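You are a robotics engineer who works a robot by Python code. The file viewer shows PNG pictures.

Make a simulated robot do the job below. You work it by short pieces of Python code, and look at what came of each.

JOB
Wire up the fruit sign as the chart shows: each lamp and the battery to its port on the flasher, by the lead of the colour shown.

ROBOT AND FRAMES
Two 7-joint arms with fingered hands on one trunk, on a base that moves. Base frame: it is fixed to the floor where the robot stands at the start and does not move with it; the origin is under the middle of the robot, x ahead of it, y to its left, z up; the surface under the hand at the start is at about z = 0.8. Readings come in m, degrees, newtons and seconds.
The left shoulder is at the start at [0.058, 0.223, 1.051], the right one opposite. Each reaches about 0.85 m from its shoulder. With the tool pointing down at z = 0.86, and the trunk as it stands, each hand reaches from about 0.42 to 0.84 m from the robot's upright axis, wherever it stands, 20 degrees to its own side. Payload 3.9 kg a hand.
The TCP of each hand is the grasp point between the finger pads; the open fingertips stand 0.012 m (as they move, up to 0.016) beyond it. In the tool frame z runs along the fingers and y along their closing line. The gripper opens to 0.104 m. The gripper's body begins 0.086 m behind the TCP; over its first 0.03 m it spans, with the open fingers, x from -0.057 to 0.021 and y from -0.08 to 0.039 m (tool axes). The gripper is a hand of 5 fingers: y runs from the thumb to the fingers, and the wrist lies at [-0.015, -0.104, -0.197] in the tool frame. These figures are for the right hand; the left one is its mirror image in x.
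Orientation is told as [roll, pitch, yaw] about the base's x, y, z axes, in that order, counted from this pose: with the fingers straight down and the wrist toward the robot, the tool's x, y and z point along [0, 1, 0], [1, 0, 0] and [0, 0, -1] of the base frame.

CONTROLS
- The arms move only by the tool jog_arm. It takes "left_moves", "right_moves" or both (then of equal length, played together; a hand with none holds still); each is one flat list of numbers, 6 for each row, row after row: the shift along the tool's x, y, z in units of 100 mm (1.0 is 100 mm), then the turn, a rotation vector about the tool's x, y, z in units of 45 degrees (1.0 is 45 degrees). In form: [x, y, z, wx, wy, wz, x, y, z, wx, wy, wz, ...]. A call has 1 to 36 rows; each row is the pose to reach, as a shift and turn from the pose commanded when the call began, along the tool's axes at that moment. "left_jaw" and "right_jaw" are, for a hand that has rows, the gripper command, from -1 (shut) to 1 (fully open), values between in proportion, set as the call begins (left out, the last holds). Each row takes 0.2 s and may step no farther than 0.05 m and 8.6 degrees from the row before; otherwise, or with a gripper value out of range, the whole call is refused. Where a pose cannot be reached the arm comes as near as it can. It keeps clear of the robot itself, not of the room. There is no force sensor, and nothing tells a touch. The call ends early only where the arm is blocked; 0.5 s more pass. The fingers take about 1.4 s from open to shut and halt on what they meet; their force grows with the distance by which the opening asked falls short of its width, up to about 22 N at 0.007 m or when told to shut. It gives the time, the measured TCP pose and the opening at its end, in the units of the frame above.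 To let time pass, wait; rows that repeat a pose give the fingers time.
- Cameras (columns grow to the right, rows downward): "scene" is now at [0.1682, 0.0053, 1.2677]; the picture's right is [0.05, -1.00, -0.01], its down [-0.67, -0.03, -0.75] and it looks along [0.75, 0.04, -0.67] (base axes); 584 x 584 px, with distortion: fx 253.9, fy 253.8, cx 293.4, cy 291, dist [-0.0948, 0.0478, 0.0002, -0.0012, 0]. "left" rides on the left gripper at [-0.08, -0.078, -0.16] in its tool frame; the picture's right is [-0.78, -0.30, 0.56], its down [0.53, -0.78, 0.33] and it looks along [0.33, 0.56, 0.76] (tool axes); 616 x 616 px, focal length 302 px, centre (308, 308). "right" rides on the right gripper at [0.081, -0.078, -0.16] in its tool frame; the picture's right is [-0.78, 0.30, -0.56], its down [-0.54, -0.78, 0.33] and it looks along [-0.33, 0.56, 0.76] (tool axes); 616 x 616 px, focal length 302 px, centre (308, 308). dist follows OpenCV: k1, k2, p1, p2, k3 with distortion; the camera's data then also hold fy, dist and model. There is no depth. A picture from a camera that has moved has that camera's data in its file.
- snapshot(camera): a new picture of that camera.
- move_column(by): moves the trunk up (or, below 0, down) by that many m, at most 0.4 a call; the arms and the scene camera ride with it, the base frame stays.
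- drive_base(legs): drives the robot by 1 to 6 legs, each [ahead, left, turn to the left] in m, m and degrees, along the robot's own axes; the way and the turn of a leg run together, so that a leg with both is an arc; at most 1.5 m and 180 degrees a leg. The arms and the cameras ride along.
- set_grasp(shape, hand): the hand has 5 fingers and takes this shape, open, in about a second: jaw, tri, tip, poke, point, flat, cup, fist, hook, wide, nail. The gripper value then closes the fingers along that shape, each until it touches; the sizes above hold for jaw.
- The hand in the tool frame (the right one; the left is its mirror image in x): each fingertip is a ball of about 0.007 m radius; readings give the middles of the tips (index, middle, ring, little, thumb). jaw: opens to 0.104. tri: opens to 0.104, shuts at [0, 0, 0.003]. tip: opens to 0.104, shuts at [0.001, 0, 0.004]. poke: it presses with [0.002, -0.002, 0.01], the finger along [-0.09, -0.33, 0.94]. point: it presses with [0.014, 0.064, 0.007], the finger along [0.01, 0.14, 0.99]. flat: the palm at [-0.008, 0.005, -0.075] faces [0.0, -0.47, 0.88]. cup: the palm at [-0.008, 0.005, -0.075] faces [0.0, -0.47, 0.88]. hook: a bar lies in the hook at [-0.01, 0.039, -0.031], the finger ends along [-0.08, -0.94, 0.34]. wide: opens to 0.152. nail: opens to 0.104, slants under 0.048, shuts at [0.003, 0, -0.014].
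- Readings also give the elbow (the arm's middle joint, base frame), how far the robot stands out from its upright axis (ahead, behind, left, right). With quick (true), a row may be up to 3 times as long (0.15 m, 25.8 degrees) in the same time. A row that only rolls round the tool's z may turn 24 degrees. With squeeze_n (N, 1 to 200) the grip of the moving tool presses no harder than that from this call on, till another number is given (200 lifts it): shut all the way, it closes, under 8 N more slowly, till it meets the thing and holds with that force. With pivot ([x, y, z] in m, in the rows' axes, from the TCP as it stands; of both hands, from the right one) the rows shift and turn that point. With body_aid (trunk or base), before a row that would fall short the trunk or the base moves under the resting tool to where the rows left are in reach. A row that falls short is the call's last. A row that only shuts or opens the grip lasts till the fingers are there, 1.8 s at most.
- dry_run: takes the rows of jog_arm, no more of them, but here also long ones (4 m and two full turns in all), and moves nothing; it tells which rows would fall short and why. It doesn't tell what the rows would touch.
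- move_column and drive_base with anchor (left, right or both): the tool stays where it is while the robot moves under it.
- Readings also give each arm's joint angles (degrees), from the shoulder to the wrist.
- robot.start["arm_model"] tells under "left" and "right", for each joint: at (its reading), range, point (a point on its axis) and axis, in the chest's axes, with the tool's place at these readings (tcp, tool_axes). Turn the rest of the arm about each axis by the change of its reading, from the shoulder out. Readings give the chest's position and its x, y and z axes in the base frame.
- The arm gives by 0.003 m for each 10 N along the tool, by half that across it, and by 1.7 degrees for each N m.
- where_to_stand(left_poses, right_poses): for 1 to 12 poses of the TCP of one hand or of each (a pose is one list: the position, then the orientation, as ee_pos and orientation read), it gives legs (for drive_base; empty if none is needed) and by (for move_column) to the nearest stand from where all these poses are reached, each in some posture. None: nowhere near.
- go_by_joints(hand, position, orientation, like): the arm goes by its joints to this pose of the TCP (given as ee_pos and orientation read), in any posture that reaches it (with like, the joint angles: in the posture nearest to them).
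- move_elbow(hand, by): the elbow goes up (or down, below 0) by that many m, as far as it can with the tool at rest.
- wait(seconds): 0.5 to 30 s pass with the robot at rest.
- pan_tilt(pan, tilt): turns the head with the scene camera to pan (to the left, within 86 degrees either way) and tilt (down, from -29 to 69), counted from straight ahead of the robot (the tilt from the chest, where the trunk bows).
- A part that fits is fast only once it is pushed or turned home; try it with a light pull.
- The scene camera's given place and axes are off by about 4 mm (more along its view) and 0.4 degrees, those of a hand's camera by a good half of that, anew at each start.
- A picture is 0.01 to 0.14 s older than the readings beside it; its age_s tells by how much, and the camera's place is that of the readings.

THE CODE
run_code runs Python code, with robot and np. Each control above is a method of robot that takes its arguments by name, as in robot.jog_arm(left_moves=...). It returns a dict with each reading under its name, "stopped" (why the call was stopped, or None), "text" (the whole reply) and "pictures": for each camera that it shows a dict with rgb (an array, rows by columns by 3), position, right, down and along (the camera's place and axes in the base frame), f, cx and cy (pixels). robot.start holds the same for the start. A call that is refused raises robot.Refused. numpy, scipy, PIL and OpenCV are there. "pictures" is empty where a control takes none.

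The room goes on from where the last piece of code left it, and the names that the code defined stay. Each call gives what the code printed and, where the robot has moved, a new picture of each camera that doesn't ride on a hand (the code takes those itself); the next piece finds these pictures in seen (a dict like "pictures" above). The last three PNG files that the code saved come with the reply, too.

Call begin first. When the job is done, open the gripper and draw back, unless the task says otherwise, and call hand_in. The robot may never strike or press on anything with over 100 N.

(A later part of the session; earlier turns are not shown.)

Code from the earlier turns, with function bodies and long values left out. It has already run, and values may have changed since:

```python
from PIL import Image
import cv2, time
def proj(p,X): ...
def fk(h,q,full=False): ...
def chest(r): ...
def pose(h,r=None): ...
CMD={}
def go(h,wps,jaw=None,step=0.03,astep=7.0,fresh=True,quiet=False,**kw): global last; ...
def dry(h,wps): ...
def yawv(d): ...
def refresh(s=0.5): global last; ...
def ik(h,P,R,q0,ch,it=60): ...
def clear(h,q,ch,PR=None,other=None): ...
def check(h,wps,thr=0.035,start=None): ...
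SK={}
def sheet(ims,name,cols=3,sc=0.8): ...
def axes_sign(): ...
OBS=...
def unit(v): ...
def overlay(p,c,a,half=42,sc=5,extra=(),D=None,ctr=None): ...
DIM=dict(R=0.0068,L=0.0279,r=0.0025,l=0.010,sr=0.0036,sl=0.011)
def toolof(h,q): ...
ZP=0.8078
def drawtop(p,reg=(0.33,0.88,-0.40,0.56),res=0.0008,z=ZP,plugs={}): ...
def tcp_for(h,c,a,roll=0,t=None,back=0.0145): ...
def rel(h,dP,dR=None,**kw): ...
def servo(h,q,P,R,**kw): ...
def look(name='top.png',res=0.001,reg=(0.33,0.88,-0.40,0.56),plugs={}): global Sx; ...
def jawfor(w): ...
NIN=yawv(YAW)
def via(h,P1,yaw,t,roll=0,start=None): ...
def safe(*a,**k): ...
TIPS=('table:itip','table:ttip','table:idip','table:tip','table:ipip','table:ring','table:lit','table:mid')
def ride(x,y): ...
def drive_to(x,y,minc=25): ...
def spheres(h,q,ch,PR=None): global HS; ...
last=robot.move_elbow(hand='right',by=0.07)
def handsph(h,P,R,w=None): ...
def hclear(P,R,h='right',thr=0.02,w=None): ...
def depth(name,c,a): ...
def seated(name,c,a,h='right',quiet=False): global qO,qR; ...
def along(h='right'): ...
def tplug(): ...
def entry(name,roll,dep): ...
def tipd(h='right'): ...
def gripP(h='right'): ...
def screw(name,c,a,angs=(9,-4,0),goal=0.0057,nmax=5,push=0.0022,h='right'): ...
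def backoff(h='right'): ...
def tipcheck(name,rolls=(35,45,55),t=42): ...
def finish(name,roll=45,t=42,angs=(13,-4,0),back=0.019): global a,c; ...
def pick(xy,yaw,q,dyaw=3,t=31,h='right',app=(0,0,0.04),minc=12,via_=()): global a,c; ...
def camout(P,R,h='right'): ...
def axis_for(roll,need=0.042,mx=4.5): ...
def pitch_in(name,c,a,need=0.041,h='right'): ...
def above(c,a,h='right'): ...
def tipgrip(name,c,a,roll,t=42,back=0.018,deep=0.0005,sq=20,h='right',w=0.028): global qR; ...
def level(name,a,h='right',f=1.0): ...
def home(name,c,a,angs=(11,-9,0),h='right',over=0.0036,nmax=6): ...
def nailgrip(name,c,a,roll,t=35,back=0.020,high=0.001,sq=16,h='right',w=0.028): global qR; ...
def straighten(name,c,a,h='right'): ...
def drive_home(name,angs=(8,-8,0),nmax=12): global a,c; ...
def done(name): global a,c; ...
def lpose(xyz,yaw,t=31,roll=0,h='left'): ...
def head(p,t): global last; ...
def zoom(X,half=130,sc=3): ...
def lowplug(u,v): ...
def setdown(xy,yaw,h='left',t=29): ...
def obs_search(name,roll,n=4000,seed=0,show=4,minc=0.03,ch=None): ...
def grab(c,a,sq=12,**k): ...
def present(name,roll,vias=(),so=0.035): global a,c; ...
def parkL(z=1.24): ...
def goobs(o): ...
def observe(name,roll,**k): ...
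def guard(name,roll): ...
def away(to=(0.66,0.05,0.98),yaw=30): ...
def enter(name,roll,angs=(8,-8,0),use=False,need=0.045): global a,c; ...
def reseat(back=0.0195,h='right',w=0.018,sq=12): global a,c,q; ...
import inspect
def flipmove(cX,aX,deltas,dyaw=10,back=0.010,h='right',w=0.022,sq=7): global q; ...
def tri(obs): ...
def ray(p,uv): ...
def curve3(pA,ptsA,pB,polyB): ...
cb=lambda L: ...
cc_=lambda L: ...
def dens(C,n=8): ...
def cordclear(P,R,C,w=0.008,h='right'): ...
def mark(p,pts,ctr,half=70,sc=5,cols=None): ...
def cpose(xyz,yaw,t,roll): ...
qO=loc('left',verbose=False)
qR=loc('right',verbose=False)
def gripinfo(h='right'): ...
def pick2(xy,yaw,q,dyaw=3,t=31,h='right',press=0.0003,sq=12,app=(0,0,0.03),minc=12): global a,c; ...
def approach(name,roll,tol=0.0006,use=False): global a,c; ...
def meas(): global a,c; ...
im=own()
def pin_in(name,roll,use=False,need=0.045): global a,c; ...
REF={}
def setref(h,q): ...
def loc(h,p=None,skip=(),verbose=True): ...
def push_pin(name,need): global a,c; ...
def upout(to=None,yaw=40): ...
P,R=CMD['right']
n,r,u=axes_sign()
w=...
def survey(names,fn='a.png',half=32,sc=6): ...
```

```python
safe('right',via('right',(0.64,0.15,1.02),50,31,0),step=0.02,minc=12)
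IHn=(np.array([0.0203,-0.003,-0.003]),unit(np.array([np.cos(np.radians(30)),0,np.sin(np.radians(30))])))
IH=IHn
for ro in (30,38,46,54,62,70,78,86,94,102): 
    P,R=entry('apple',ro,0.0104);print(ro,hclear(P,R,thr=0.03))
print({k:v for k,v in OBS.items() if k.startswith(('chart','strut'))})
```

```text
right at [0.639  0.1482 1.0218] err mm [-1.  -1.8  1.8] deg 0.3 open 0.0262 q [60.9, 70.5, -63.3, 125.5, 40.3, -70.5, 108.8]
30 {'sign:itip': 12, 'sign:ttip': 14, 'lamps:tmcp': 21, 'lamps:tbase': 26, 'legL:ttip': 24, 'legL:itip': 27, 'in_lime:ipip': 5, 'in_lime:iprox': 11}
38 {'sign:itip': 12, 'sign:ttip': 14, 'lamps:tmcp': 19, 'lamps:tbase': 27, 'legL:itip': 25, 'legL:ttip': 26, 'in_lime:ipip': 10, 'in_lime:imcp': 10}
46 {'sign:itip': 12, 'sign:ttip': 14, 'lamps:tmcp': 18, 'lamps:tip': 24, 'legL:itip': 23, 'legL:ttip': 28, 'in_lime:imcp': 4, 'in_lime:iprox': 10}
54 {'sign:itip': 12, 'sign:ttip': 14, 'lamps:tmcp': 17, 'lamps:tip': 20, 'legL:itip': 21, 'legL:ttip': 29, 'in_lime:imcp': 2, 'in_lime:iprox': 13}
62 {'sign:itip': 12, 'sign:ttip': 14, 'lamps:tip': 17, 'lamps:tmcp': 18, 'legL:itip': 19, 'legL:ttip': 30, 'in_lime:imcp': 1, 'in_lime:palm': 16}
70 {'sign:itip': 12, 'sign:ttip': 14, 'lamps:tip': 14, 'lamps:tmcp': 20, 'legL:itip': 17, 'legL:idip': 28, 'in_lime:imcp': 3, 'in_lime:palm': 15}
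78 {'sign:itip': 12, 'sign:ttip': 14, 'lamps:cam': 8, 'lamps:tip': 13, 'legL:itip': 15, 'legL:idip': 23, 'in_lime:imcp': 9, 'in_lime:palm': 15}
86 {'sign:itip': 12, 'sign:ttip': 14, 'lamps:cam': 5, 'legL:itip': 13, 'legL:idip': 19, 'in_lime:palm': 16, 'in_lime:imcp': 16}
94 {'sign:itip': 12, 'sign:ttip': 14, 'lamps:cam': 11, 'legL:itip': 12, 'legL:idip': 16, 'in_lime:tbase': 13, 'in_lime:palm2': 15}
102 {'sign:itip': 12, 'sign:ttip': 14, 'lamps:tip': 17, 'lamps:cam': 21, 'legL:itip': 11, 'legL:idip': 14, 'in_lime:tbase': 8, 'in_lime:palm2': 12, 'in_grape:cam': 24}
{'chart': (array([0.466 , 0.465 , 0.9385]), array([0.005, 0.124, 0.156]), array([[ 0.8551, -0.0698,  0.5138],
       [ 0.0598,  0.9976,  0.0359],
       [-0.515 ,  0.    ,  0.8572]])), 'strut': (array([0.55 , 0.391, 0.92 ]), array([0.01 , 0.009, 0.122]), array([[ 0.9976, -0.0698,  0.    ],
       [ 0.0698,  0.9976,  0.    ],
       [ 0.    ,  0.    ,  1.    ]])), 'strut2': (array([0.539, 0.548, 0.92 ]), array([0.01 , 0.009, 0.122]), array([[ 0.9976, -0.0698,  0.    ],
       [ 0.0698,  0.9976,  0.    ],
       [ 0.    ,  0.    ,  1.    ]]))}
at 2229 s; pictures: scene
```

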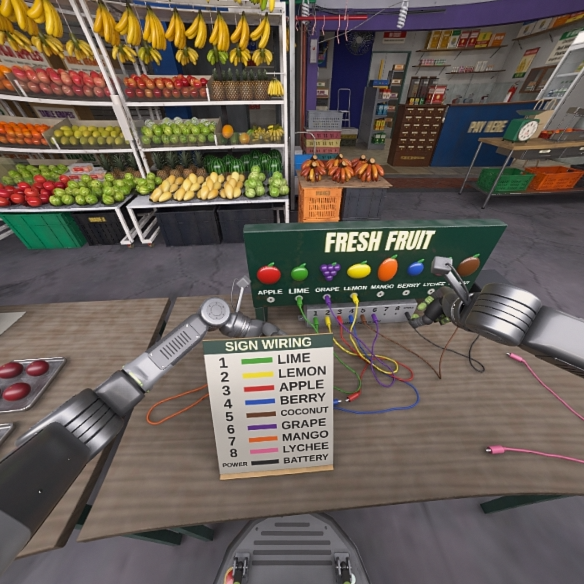

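```python
def chest_at(x,y):
    c_,C=chest(last);b=last['robot x, y, heading'];return c_+np.array([x-b[0],y-b[1],0]),C
def swivels(h,P,R,ch,q0,n=14):
    out=[];q,e=ik(h,P,R,q0,ch,100)
    for sg in (1,-1):
        qq=q.copy()
        for k in range(n):
            p,r,pts,ax=fk(h,qq,True);J=np.r_[np.cross(ax,p-pts).T,0.3*ax.T];nv=np.linalg.svd(J)[2][-1]
            if k==0: pv=nv*sg*np.sign(nv[2])
            nv=nv*np.sign(nv@pv);pv=nv
            qq,e=ik(h,P,R,qq+nv*14,ch,40)
            if e<0.001: out.append((sg*(k+1),qq.copy()))
    out.append((0,q));return sorted(out,key=lambda o:o[0])
for bx,by in ((0.16,0.43),(0.175,0.47)):
    ch=chest_at(bx,by)
    for ro in (30,37,44):
        print('base',bx,by,'roll',ro)
        P,R=entry('apple',ro,0.0104)
        for k,qq in swivels('right',P,R,ch,[60,24,-61,86,40,-89,155],8)[::2]:
            res=[]
            for so in (0,0.025):
                q2,e=ik('right',P-NIN*so,R,qq,ch);cl=clear('right',q2,ch,(P-NIN*so,R));res.append({kk[0]+':'+v[1]:round(v[0]*1e3) for kk,v in cl.items() if kk[0].startswith(('chart','strut')) and v[0]<0.06})
            print('  ',k,np.round(qq),np.round(ch[0]+ch[1]@fk('right',qq,True)[2][3],2),res)
```

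```text
[{'chart:fore': 25, 'strut:fore': 52}, {'chart:fore': 2, 'strut:fore': 32, 'strut2:wrist': 55}]
   -6 [ 83.  -4. -99.  57.  60. -76. 172.] [0.49 0.25 1.17] [{'chart:fore': 25, 'strut:fore': 52}, {'chart:fore': 2, 'strut:fore': 32, 'strut2:wrist': 55}]
   -4 [ 83.  -4. -99.  57.  60. -76. 172.] [0.49 0.25 1.17] [{'chart:fore': 25, 'strut:fore': 52}, {'chart:fore': 2, 'strut:fore': 32, 'strut2:wrist': 55}]
   -2 [ 77.  -3. -88.  57.  49. -81. 168.] [0.49 0.24 1.14] [{'chart:fore': 8, 'strut:fore': 39}, {'chart:fore': 2, 'strut:fore': 32, 'strut2:wrist': 55}]
   0 [ 68.  -5. -71.  57.  32. -87. 161.] [0.47 0.25 1.1 ] [{'chart:fore': -18, 'strut:fore': 19}, {'chart:fore': -21, 'strut:fore': 12, 'strut2:wrist': 55}]
   2 [ 60.  -9. -54.  57.  15. -91. 151.] [0.45 0.27 1.06] [{'chart:fore': -33, 'strut:fore': -3}, {'chart:fore': -38, 'strut:fore': -6, 'strut2:wrist': 55}]
   4 [ 53. -16. -37.  57.  -3. -93. 141.] [0.43 0.31 1.04] [{'chart:fore': -37, 'strut:fore': -14}, {'chart:fore': -41, 'strut:fore': -15, 'strut2:wrist': 55}]
   6 [ 48. -23. -23.  57. -19. -91. 133.] [0.41 0.34 1.03] [{'chart:fore': -44, 'strut:fore': -10, 'strut2:fore': 57}, {'chart:fore': -34, 'strut:fore': -6, 'strut2:fore': 50}]
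   8 [ 48. -23. -23.  57. -19. -91. 133.] [0.41 0.34 1.03] [{'chart:fore': -44, 'strut:fore': -10, 'strut2:fore': 57}, {'chart:fore': -34, 'strut:fore': -7, 'strut2:fore': 50}]
base 0.16 0.43 roll 37
   -8 [ 79.   0. -92.  61.  56. -74. 172.] [0.49 0.22 1.15] [{'chart:fore': 17, 'strut:fore': 46}, {'chart:fore': -6, 'strut:fore': 28}]
   -6 [ 79.   0. -92.  61.  56. -74. 172.] [0.49 0.22 1.15] [{'chart:fore': 17, 'strut:fore': 46}, {'chart:fore': -6, 'strut:fore': 28}]
   -4 [ 79.   0. -92.  61.  56. -74. 172.] [0.49 0.22 1.15] [{'chart:fore': 17, 'strut:fore': 46}, {'chart:fore': -6, 'strut:fore': 28}]
   -2 [ 75.   0. -85.  61.  50. -77. 169.] [0.49 0.22 1.13] [{'chart:fore': 6, 'strut:fore': 37}, {'chart:fore': -4, 'strut:fore': 29}]
   0 [ 66.  -2. -67.  61.  34. -84. 161.] [0.47 0.23 1.09] [{'chart:fore': -22, 'strut:fore': 16}, {'chart:fore': -23, 'strut:fore': 11}]
   2 [ 57.  -7. -50.  61.  17. -89. 152.] [0.45 0.26 1.05] [{'chart:fore': -35, 'strut:fore': -3}, {'chart:fore': -43, 'strut:fore': -10}]
   4 [ 51. -14. -34.  61.   0. -91. 141.] [0.42 0.3  1.03] [{'chart:fore': -42, 'strut:fore': -17}, {'chart:fore': -41, 'strut:fore': -21}]
   6 [ 46. -23. -18.  61. -16. -89. 131.] [0.4  0.34 1.02] [{'chart:fore': -47, 'strut:fore': -12}, {'chart:fore': -35, 'strut:fore': -15}]
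   8 [ 46. -23. -18.  61. -16. -89. 131.] [0.4  0.34 1.02] [{'chart:fore': -47, 'strut:fore': -12}, {'chart:fore': -35, 'strut:fore': -15}]
base 0.16 0.43 roll 44
   -8 [ 76.   4. -87.  64.  55. -70. 172.] [0.49 0.2  1.14] [{'chart:fore': 11, 'strut:fore': 43}, {'chart:fore': -13, 'strut:fore': 23}]
   -6 [ 76.   4. -87.  64.  55. -70. 172.] [0.49 0.2  1.14] [{'chart:fore': 11, 'strut:fore': 43}, {'chart:fore': -13, 'strut:fore': 23}]
   -4 [ 76.   4. -87.  64.  55. -70. 172.] [0.49 0.2  1.14] [{'chart:fore': 11, 'strut:fore': 43}, {'chart:fore': -13, 'strut:fore': 23}]
   -2 [ 73.   4. -82.  64.  51. -73. 170.] [0.49 0.2  1.13] [{'chart:fore': 5, 'strut:fore': 39}, {'chart:fore': -11, 'strut:fore': 24}]
   0 [ 64.   1. -64.  64.  36. -81. 162.] [0.47 0.22 1.08] [{'chart:fore': -17, 'strut:fore': 16}, {'chart:fore': -29, 'strut:fore': 12}]
   2 [ 55.  -5. -47.  64.  20. -86. 152.] [0.44 0.25 1.04] [{'chart:fore': -35, 'strut:fore': -5}, {'chart:fore': -46, 'strut:fore': -9}]
   4 [ 48. -13. -31.  64.   4. -88. 141.] [0.42 0.29 1.02] [{'chart:fore': -48, 'strut:fore': -19}, {'chart:fore': -41, 'strut:fore': -25}]
   6 [ 44. -23. -14.  64. -13. -87. 130.] [0.39 0.34 1.02] [{'chart:fore': -47, 'strut:fore': -20}, {'chart:fore': -39, 'strut:fore': -20}]
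   8 [ 44. -23. -14.  64. -13. -87. 129.] [0.39 0.34 1.02] [{'chart:fore': -47, 'strut:fore': -20}, {'chart:fore': -39, 'strut:fore': -20}]
base 0.175 0.47 roll 30
   -8 [ 78.   5. -90.  70.  50. -82. 172.] [0.51 0.23 1.15] [{'chart:fore': 12, 'strut:fore': 42}, {'chart:fore': -8, 'strut:fore': 25, 'strut2:wrist': 55}]
   -6 [ 78.   5. -90.  70.  50. -82. 172.] [0.51 0.23 1.15] [{'chart:fore': 12, 'strut:fore': 42}, {'chart:fore': -8, 'strut:fore': 25, 'strut2:wrist': 55}]
   -4 [ 78.   5. -90.  70.  50. -82. 172.] [0.51 0.23 1.15] [{'chart:fore': 12, 'strut:fore': 42}, {'chart:fore': -8, 'strut:fore': 25, 'strut2:wrist': 55}]
   -2 [ 75.   5. -86.  70.  47. -84. 170.] [0.5  0.23 1.13] [{'chart:fore': 5, 'strut:fore': 37}, {'chart:fore': -8, 'strut:fore': 25, 'strut2:wrist': 55}]
   0 [ 65.   3. -69.  70.  32. -91. 161.] [0.49 0.25 1.08] [{'chart:fore': -26, 'strut:fore': 14}, {'chart:fore': -31, 'strut:fore': 6, 'strut2:wrist': 55}]
   2 [ 56.  -2. -53.  70.  15. -96. 151.] [0.46 0.27 1.04] [{'chart:fore': -44, 'strut:fore': -15}, {'chart:fore': -44, 'strut:fore': -15, 'strut2:wrist': 55}]
   4 [ 48. -10. -37.  70.  -2. -97. 139.] [0.43 0.31 1.01] [{'chart:fore': -44, 'strut:fore': -29}, {'chart:fore': -48, 'strut:fore': -23, 'strut2:fore': 55}]
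   6 [ 43. -19. -22.  70. -19. -95. 128.] [0.41 0.36 1.  ] [{'chart:fore': -51, 'strut:fore': -14, 'strut2:fore': 49}, {'chart:fore': -40, 'strut:fore': -6, 'strut2:fore': 44}]
   8 [ 41. -23. -16.  70. -25. -94. 124.] [0.4  0.38 1.  ] [{'chart:fore': -51, 'strut:fore': -2, 'strut2:fore': 43}, {'chart:fore': -40, 'strut:fore': 4, 'strut2:fore': 38}]
base 0.175 0.47 roll 37
   -8 [ 75.   9. -85.  73.  50. -79. 172.] [0.5  0.21 1.13] [{'chart:fore': 8, 'strut:fore': 39}, {'chart:fore': -9, 'strut:fore': 24}]
   -6 [ 75.   9. -85.  73.  50. -79. 172.] [0.5  0.21 1.13] [{'chart:fore': 8, 'strut:fore': 39}, {'chart:fore': -9, 'strut:fore': 24}]
   -4 [ 75.   9. -85.  73.  50. -79. 172.] [0.5  0.21 1.13] [{'chart:fore': 8, 'strut:fore': 39}, {'chart:fore': -9, 'strut:fore': 24}]
   -2 [ 74.   9. -83.  73.  48. -80. 171.] [0.5  0.21 1.13] [{'chart:fore': 5, 'strut:fore': 36}, {'chart:fore': -9, 'strut:fore': 24}]
   0 [ 63.   6. -66.  73.  34. -88. 162.] [0.48 0.23 1.07] [{'chart:fore': -27, 'strut:fore': 11}, {'chart:fore': -26, 'strut:fore': 6}]
   2 [ 54.  -0. -49.  73.  19. -93. 151.] [0.46 0.26 1.03] [{'chart:fore': -44, 'strut:fore': -11}, {'chart:fore': -49, 'strut:fore': -17}]
   4 [ 46.  -8. -34.  73.   2. -95. 140.] [0.43 0.3  1.01] [{'chart:fore': -45, 'strut:fore': -29}, {'chart:fore': -47, 'strut:fore': -30}]
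   6 [ 41. -18. -19.  73. -14. -94. 127.] [0.4  0.36 1.  ] [{'chart:fore': -52, 'strut:fore': -17}, {'chart:fore': -40, 'strut:fore': -17, 'strut2:fore': 59}]
   8 [ 40. -23. -12.  73. -21. -92. 123.] [0.39 0.38 1.  ] [{'chart:fore': -51, 'strut:fore': -8, 'strut2:fore': 57}, {'chart:fore': -41, 'strut:fore': -6, 'strut2:fore': 52}]
base 0.175 0.47 roll 44
   -8 [ 73.  12. -82.  75.  51. -74. 172.] [0.5  0.2  1.12] [{'chart:fore': 6, 'strut:fore': 39}, {'chart:fore': -15, 'strut:fore': 21}]
   -6 [ 73.  12. -82.  75.  51. -74. 172.] [0.5  0.2  1.12] [{'chart:fore': 6, 'strut:fore': 39}, {'chart:fore': -15, 'strut:fore': 21}]
   -4 [ 73.  12. -82.  75.  51. -74. 172.] [0.5  0.2  1.12] [{'chart:fore': 6, 'strut:fore': 39}, {'chart:fore': -15, 'strut:fore': 21}]
   -2 [ 72.  12. -81.  75.  50. -75. 171.] [0.49 0.2  1.12] [{'chart:fore': 4, 'strut:fore': 38}, {'chart:fore': -15, 'strut:fore': 21}]
   0 [ 61.   8. -63.  75.  36. -83. 162.] [0.47 0.22 1.06] [{'chart:fore': -20, 'strut:fore': 13}, {'chart:fore': -32, 'strut:fore': 10}]
   2 [ 51.   2. -46.  75.  22. -89. 151.] [0.45 0.25 1.02] [{'chart:fore': -38, 'strut:fore': -12}, {'chart:fore': -51, 'strut:fore': -15}]
   4 [ 44.  -8. -30.  75.   6. -93. 139.] [0.42 0.3  1.  ] [{'chart:fore': -45, 'strut:fore': -28}, {'chart:fore': -47, 'strut:fore': -34}]
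   6 [ 40. -18. -15.  75. -10. -92. 127.] [0.4  0.35 0.99] [{'chart:fore': -52, 'strut:fore': -28}, {'chart:fore': -43, 'strut:fore': -26}]
   8 [ 39. -23.  -9.  75. -16. -91. 122.] [0.39 0.38 1.  ] [{'chart:fore': -51, 'strut:fore': -20}, {'chart:fore': -44, 'strut:fore': -16}]
at 2229 s; pictures: none, as the robot has not moved
```

```python
REF.clear()
safe('left',via('left',(0.67,0.53,0.93),-90,40,0),step=0.02,minc=15)
refresh(.5);q=loc('left');Image.fromarray(q['rgb']).save('b.png')
Image.fromarray(drawtop(q,(0.50,0.82,0.35,0.85),res=0.0006)).save('a.png')
look(res=0.0008,reg=(0.45,0.85,0.30,0.90))
```

```text
clearance {'chart:wrist': 17}
left at [0.6696 0.5317 0.9291] err mm [-0.4  1.7 -0.9] deg 0.2 open 0.0161 q [40.7, 44.8, -50.1, 104.5, 52.3, -45.7, 61.5]
  loc left 3 of 4 [-0.3  0.3 -1.3] [-0.02  0.05  0.08]
at 2232 s; pictures: scene, b.png, a.png, top.png
```

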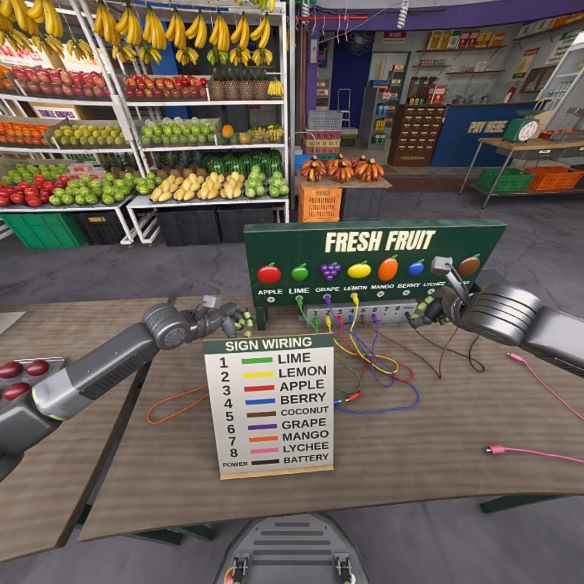

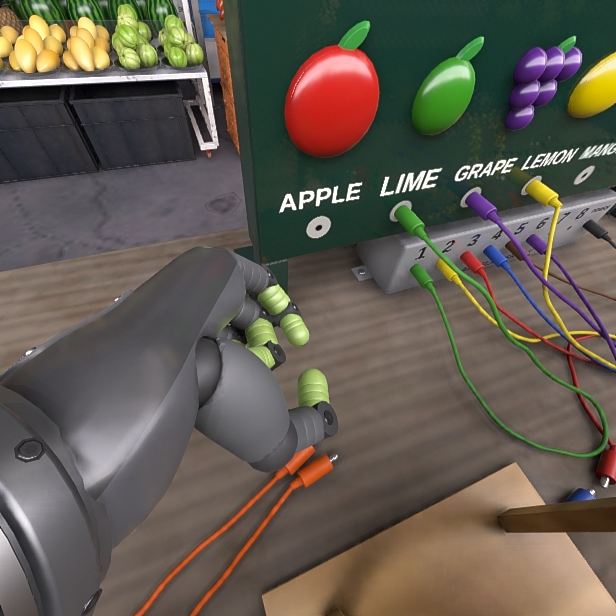

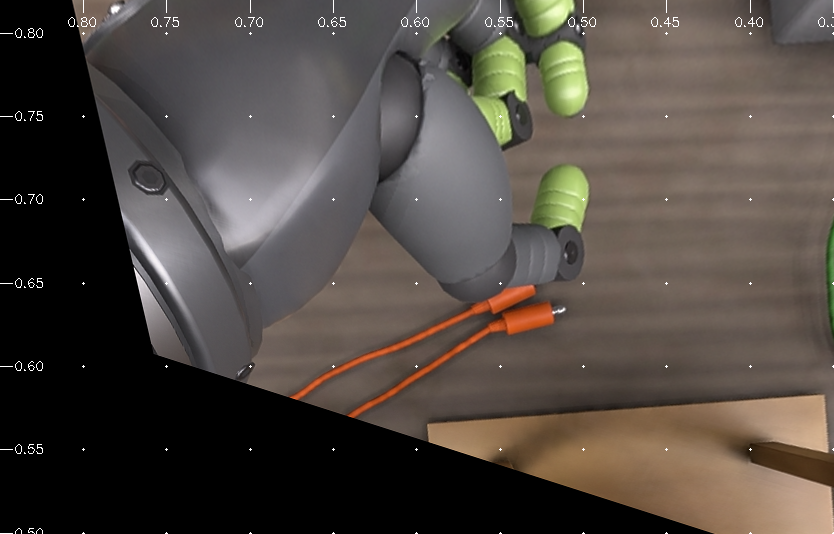

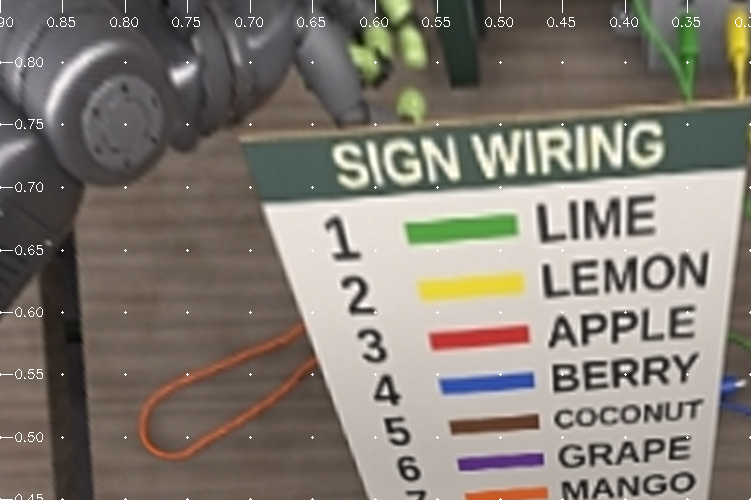

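```python
pt=np.array([0.603,0.638,ZP])
P,R=tcp_for('left',pt,yawv(-85),0,31,0)
w=via('left',P+[0.01,0,0.07],-85,31,0)+[(P+[0,0,0.018],R)]
print(check('left',w+[(P,R),(P+[0.06,0.02,0],R)]))
safe('left',w,jaw=jawfor(0.022),allow=TIPS,step=0.02)
q=loc('left');Image.fromarray(q['rgb']).save('b.png')
im=drawtop(q,(0.53,0.70,0.48,0.72),res=0.0003,z=0.803);Image.fromarray(im).save('a.png')
```

```text
({'table:itip': -2, 'table:palm': 16, 'chart:cam': 5, 'cbase:tip': 34}, np.float64(0.0), array([ 33.,  52., -57.,  91.,  52., -28.,  52.]))
NOT MOVED left {'chart:cam': 5} 0.0 [ 22.  57. -50. 106.  37. -33.  66.] every row is in reach
Traceback (most recent call last):
  File "code309", line 5, in <module>
    safe('left',w,jaw=jawfor(0.022),allow=TIPS,step=0.02)
    ~~~~^^^^^^^^^^^^^^^^^^^^^^^^^^^^^^^^^^^^^^^^^^^^^^^^^
  File "code62", line 5, in safe
    if not _safe(*a,**k): raise Halt('move not made or stopped')
                          ^^^^^^^^^^^^^^^^^^^^^^^^^^^^^^^^^^^^^^
Halt: move not made or stopped
at 2232 s; pictures: scene
```

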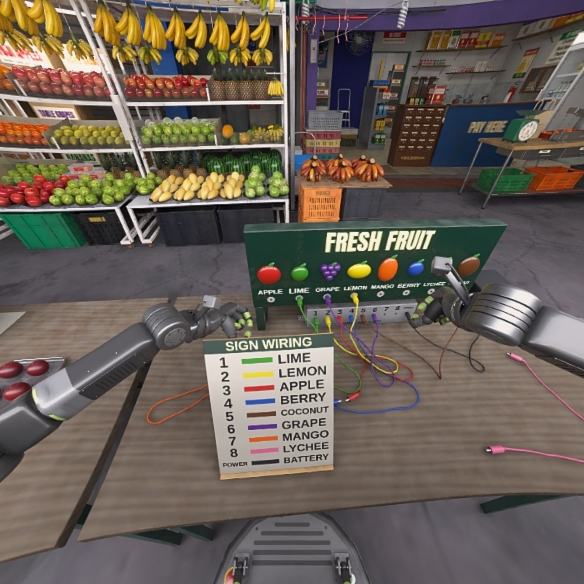

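```python
pt=np.array([0.598,0.648,ZP])
P,R=tcp_for('left',pt,yawv(-88),0,31,0)
w=via('left',P+[0.07,0.0,0.09],-88,31,0)+[(P+[0.05,0.01,0.03],R),(P+[0,0,0.018],R)]
print(check('left',w+[(P,R),(P+[0.06,0.02,0],R)]))
safe('left',w,jaw=jawfor(0.022),allow=TIPS,step=0.02,minc=15)
q=loc('left');Image.fromarray(q['rgb']).save('b.png')
im=drawtop(q,(0.53,0.70,0.48,0.72),res=0.0003,z=0.803);Image.fromarray(im).save('a.png')
```

```text
({'table:itip': -2, 'table:palm': 16, 'chart:camarm': 32}, np.float64(0.0), array([ 33.,  54., -57.,  89.,  61., -27.,  42.]))
  clearance {'table:itip': 16, 'table:palm': 34, 'chart:camarm': 32}
left at [0.5984 0.6436 0.8138] err mm [0.2 0.8 2.1] deg 0.4 open 0.0227 q [21.5, 58.9, -49.2, 105.9, 44.3, -30.3, 58.2]
  loc left 0 of 0 [0. 0. 0.] [0. 0. 0.]
at 2235 s; pictures: scene, b.png, a.png
```

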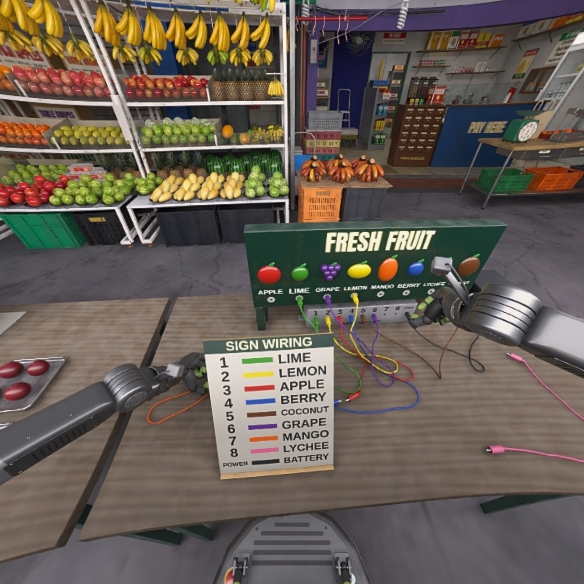

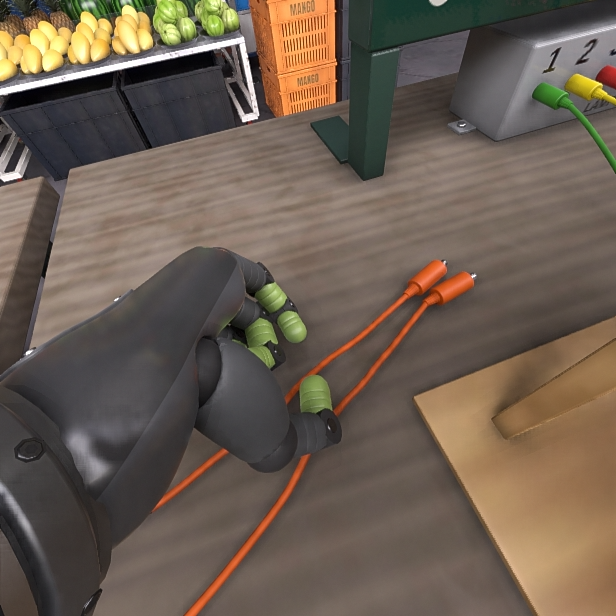

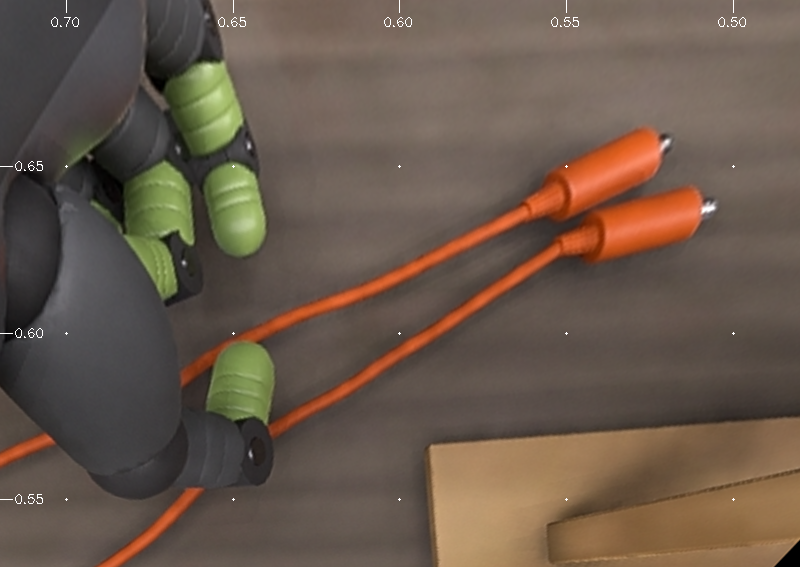

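```python
pt=np.array([0.562,0.712,ZP])
P,R=tcp_for('left',pt,yawv(-72),0,31,0)
w=[(pose('left')[0]+[0,0.02,0.015],pose('left')[1]),(P+[0.01,0.03,0.03],R)]
print(check('left',w+[(P,R)]))
safe('left',w,jaw=jawfor(0.022),allow=TIPS,step=0.02,minc=15)
q=loc('left');Image.fromarray(q['rgb']).save('b.png')
im=drawtop(q,(0.48,0.65,0.60,0.82),res=0.0003,z=0.803);Image.fromarray(im).save('a.png')
```

```text
({'table:itip': -2, 'table:palm': 16}, np.float64(0.0003), array([  1.,  63., -35., 111.,  21., -30.,  84.]))
  clearance {'table:ring': 26}
left at [0.5732 0.7374 0.821 ] err mm [-0.4  0.4 -2.7] deg 0.2 open 0.0227 q [2.9, 69.4, -34.2, 110.9, 30.1, -27.5, 81.7]
  loc left 0 of 0 [0. 0. 0.] [0. 0. 0.]
at 2237 s; pictures: scene, b.png, a.png
```

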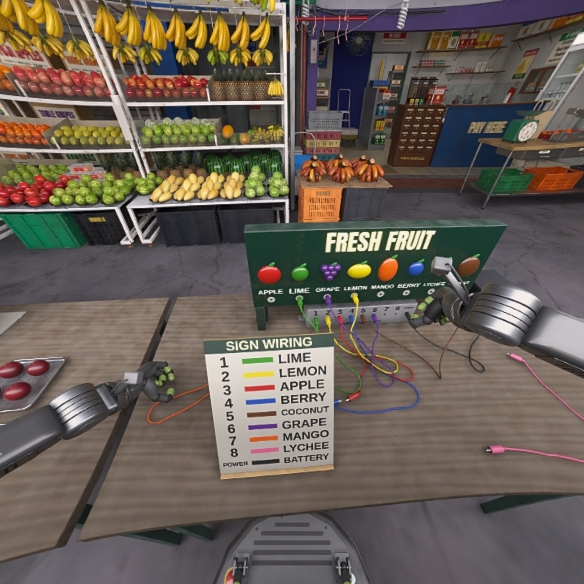

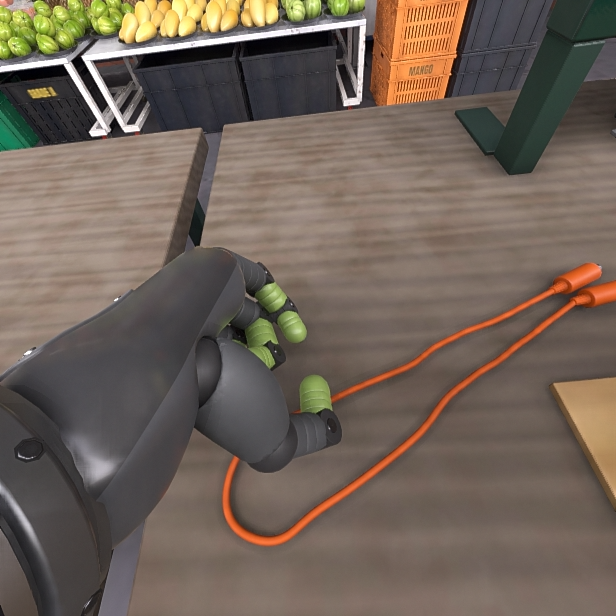

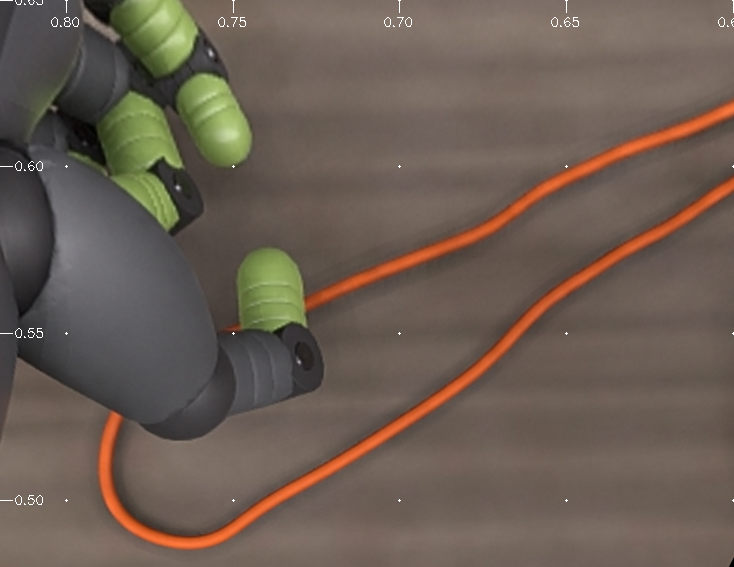

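```python
pt=np.array([0.556,0.735,ZP]);P,R=tcp_for('left',pt,yawv(-70),0,31,0)
servo('left',q,P+[0,0,0.006],R,step=0.008,quiet=True,jaw=jawfor(0.020));q=loc('left',verbose=False)
servo('left',q,P+[0,0,-0.0005],R,step=0.003,quiet=True);q=loc('left',verbose=False);print((toolof('left',q)[0]-P)*1e3)
ims=[mark(q,[pt-[0,0,0.005]],pt,60,5)]
rel('left',[0,0,0],jaw=-1,squeeze_n=6,quiet=True);refresh(1.0);print(tipd('left'))
q=loc('left',verbose=False);ims.append(mark(q,[pt-[0,0,0.005]],pt,60,5))
for i in range(4): rel('left',[0,0,0.008],quiet=True)
refresh(.5);print(tipd('left'));q=loc('left',verbose=False);ims.append(mark(q,[],pt+[0,0,0.032],60,5));sheet(ims,'a.png',3,0.7)
```

```text
[ 1.4866 -1.1658  1.4325]
tips 13.0 splay -1.6 open 0.0
tips 12.1 splay -3.3 open 0.0
at 2245 s; pictures: scene, a.png
```

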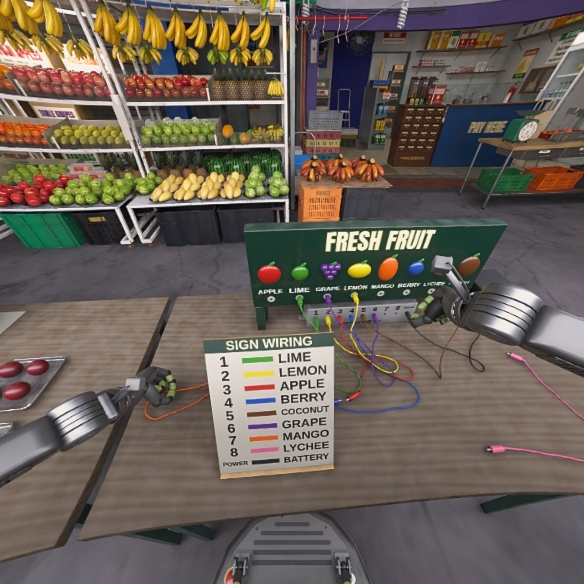

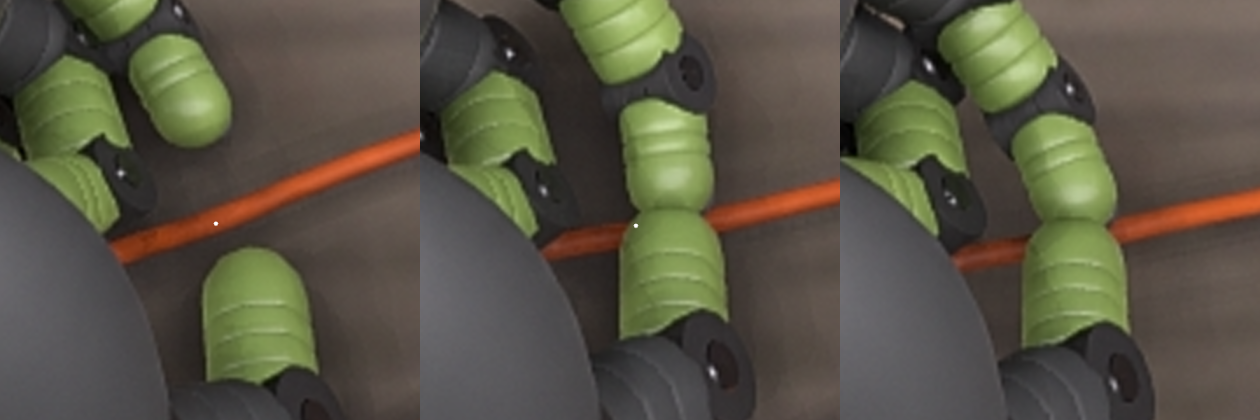

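```python
w=[lpose((0.60,0.70,0.90),-78,35),lpose((0.635,0.66,0.99),-88,45)]
safe('left',w,step=0.015,astep=4,fresh=False,minc=20);refresh(1.5);print(tipd('left'))
q=loc('left',verbose=False);Image.fromarray(q['rgb']).save('b.png')
```

```text
left at [0.6366 0.6521 0.9757] err mm [ 1.3  0.6 -1.9] deg 0.4 open 0.0 q [34.0, 66.8, -41.6, 109.1, 81.1, -36.1, 45.5]
tips 10.6 splay -2.6 open 0.0
at 2250 s; pictures: scene, b.png
```

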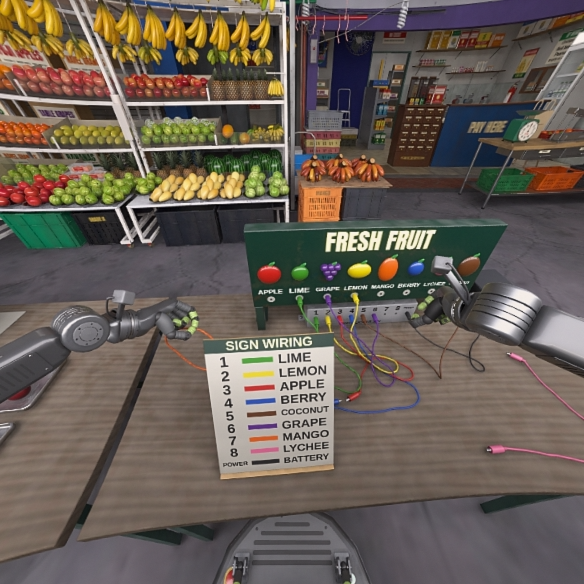

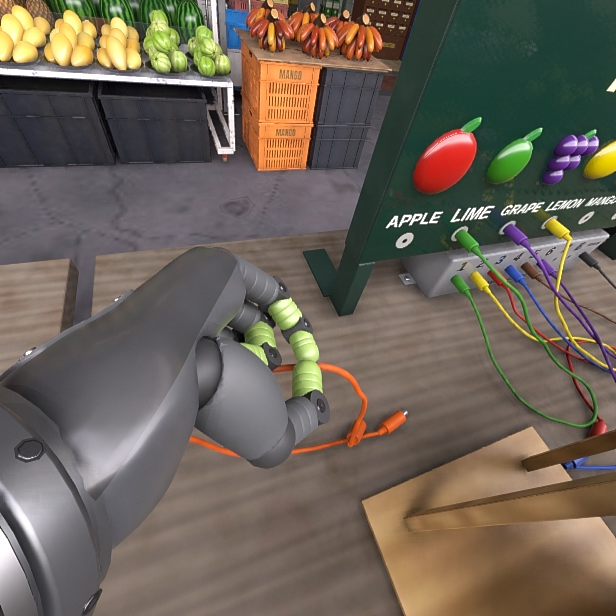

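```python
w=[lpose((0.645,0.62,1.10),-90,52),lpose((0.65,0.58,1.22),-90,60),lpose((0.65,0.57,1.33),-90,65)]
safe('left',w,step=0.015,astep=4,fresh=False,minc=20);refresh(2);print(tipd('left'))
q=loc('left',verbose=False);qR=loc('right',verbose=False);Image.fromarray(np.hstack([q['rgb'],qR['rgb']])).save('b.png')
print(ride(0.16,0.0))
```

```text
left at [0.6508 0.5572 1.3188] err mm [ 0.8 -0.6 -2.4] deg 0.6 open 0.0 q [75.0, 49.4, -33.9, 104.2, 90.8, -64.7, 74.0]
tips 10.6 splay -2.6 open 0.0
{}
at 2261 s; pictures: scene, b.png
```

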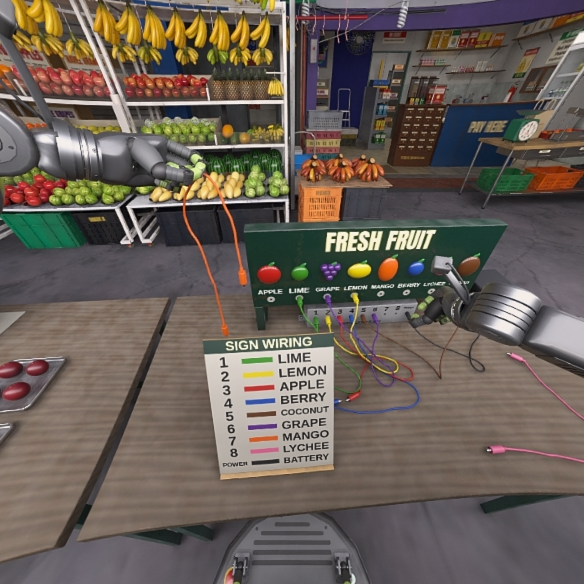

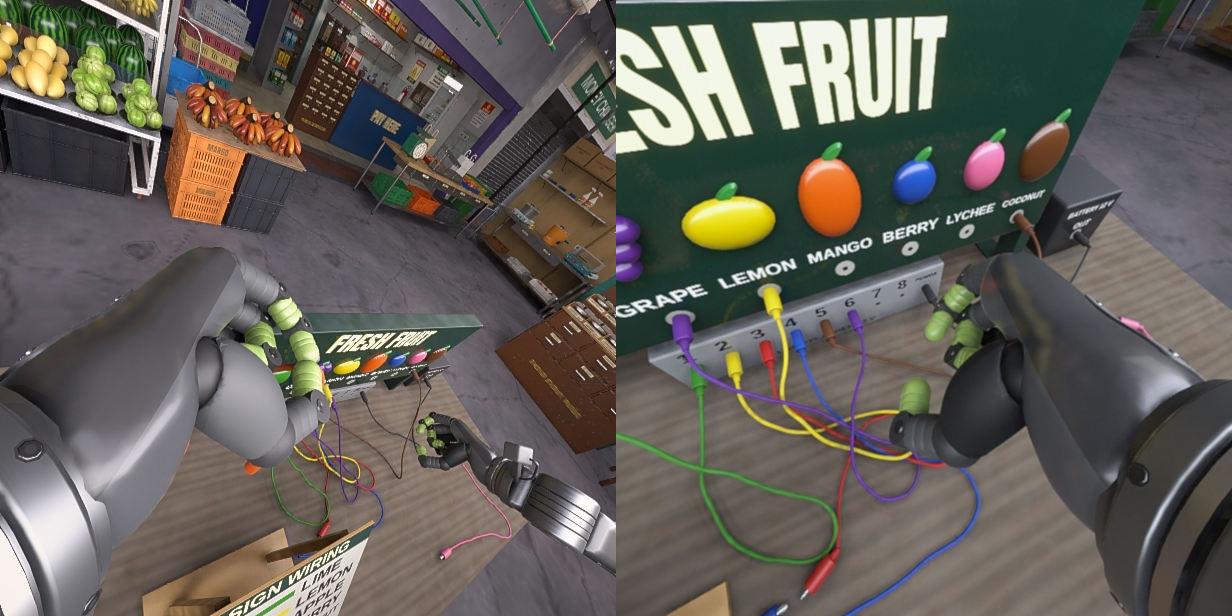

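```python
safe('left',[lpose((0.65,0.57,1.37),-90,65)],step=0.012,fresh=False,minc=20)
safe('right',via('right',(0.50,0.0,1.08),60,31,0),step=0.025,minc=20)
drive_to(0.16,0.16);print(tipd('left'))
drive_to(0.16,-0.10);refresh(2);print(tipd('left'))
```

```text
left at [0.6516 0.5579 1.3604] err mm [ 1.6  0.1 -0.8] deg 0.6 open 0.0 q [81.7, 46.5, -34.1, 99.6, 91.5, -69.2, 74.8]
right at [ 0.4992 -0.0021  1.0822] err mm [-0.8 -2.1  2.2] deg 0.3 open 0.0262 q [60.5, 117.9, -65.7, 128.0, 89.1, -33.0, 58.3]
base [0.1598, 0.162, -0.2] None {} {}
tips 10.6 splay -2.6 open 0.0
base [0.1594, -0.102, -0.5] None {} {}
tips 10.6 splay -2.6 open 0.0
at 2272 s; pictures: scene
```

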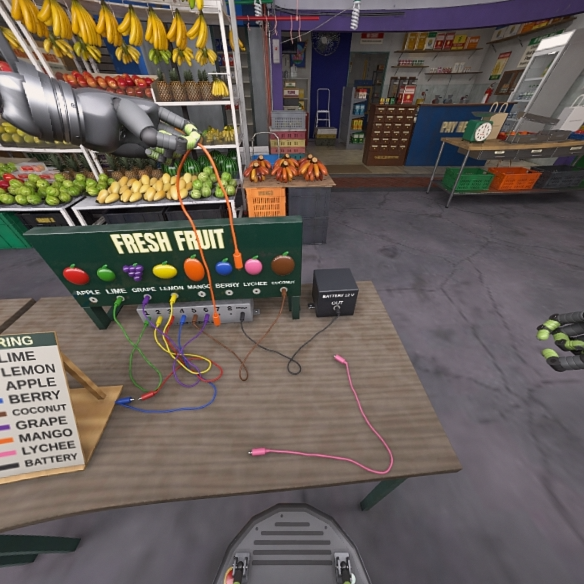

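```python
drive_to(0.02,-0.13);refresh(1)
p0=np.array([0.45,0.075,1.215]);p1=np.array([0.55,-0.215,0.816])
w0=[lpose((0.47,0.05,1.31),-110,60),lpose(p0+[0,0,0.02],-130,55)]
w1=[lpose(p0+(p1-p0)*f,-130-15*f,55-24*f) for f in (0.1,0.25,0.4,0.55,0.7,0.85,1.0)]
print(check('left',w0+w1));print(dry('left',w0+w1)[:400])
look(res=0.0007,reg=(0.34,0.86,-0.40,0.30))
```

```text
base [0.02, -0.1285, -0.7] None {} {}
({'table:itip': 6, 'table:palm': 24}, np.float64(0.0002), array([ 57.,  -4., -51.,  28.,  88., -61., -36.]))
every row is in reach
left fingertips at the last pose, as now bent (base frame): [[0.551, -0.217, 0.816], [0.574, -0.194, 0.843], [0.588, -0.181, 0.84], [0.598, -0.173, 0.839], [0.548, -0.205, 0.814]]
at 2278 s; pictures: scene, top.png
```

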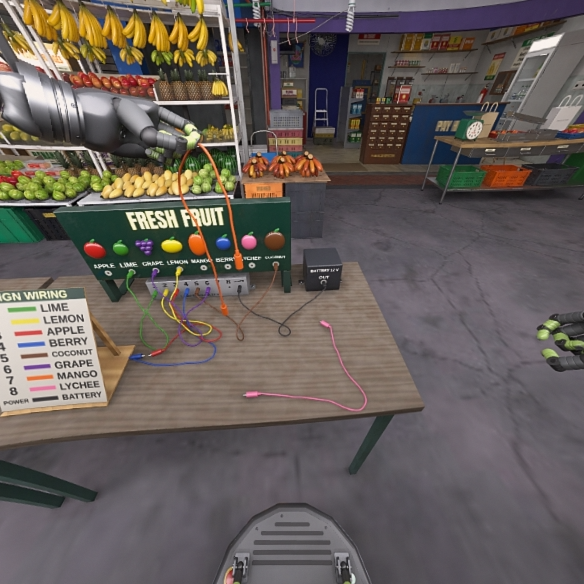

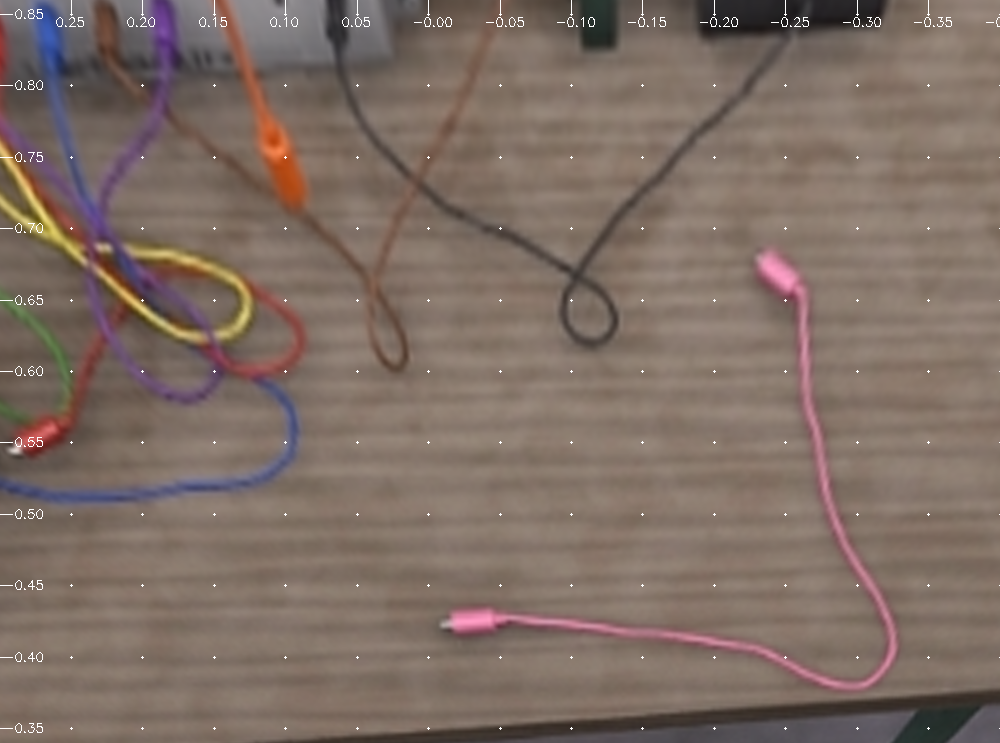

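```python
safe('left',w0,step=0.012,astep=4,fresh=True,minc=20);refresh(2.5)
Sx=loc('scene',verbose=False);q=loc('left',verbose=False)
Image.fromarray(np.hstack([cv2.resize(Sx['rgb'][150:458,100:408],(616,616),interpolation=cv2.INTER_CUBIC),q['rgb']])).save('b.png')
print([np.round((proj(Sx,np.array([0.47,0.10,z]))-[100,150])*2) for z in (0.801,0.83,0.86)])
```

```text
left at [0.446  0.0677 1.2221] err mm [ 2.8  0.8 -2.1] deg 0.2 open 0.0 q [63.9, 48.6, -25.5, 87.9, 119.8, -92.1, 22.7]
[array([212., 459.]), array([207., 448.]), array([202., 435.])]
at 2287 s; pictures: scene, b.png
```

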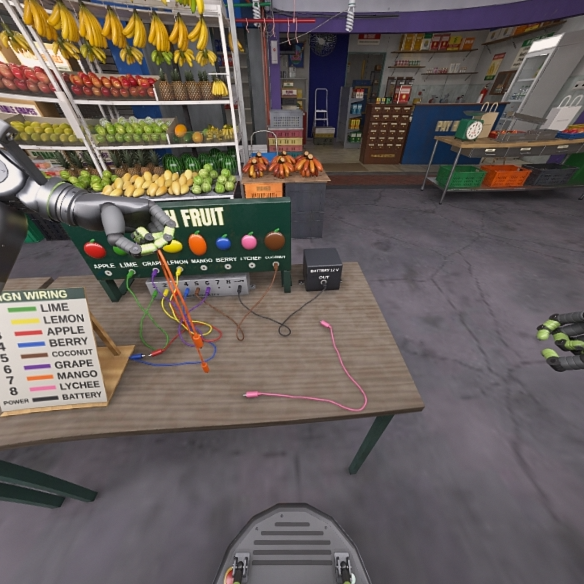

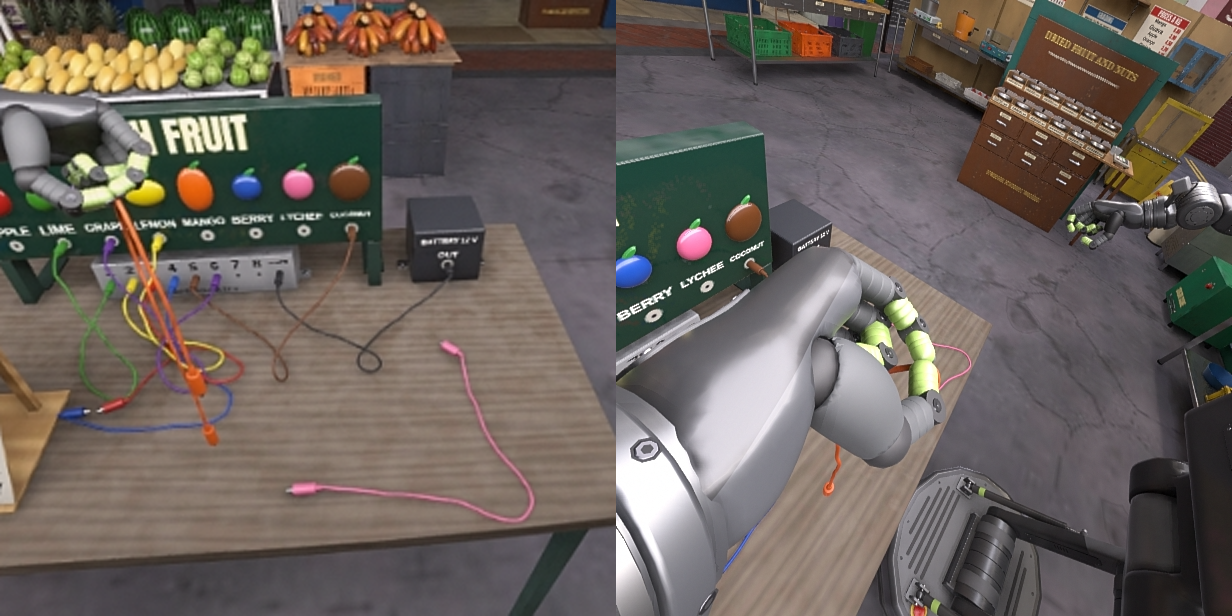

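```python
p0=np.array([0.448,0.052,1.198]);p1=np.array([0.55,-0.225,0.818])
w1=[lpose(p0,-130,55)]+[lpose(p0+(p1-p0)*np.array([g,g,f]),-130-15*f,55-24*f) for f,g in ((0.08,0.14),(0.22,0.30),(0.36,0.43),(0.5,0.56))]
safe('left',w1,step=0.008,astep=4,fresh=False,minc=20);refresh(1)
look(res=0.0007,reg=(0.34,0.70,-0.40,0.30))
```

```text
left at [ 0.5013 -0.1058  0.9946] err mm [ 2.1  2.8 -0.7] deg 0.2 open 0.0 q [54.0, 26.4, -43.6, 80.2, 95.0, -74.5, 2.7]
at 2298 s; pictures: scene, top.png
```

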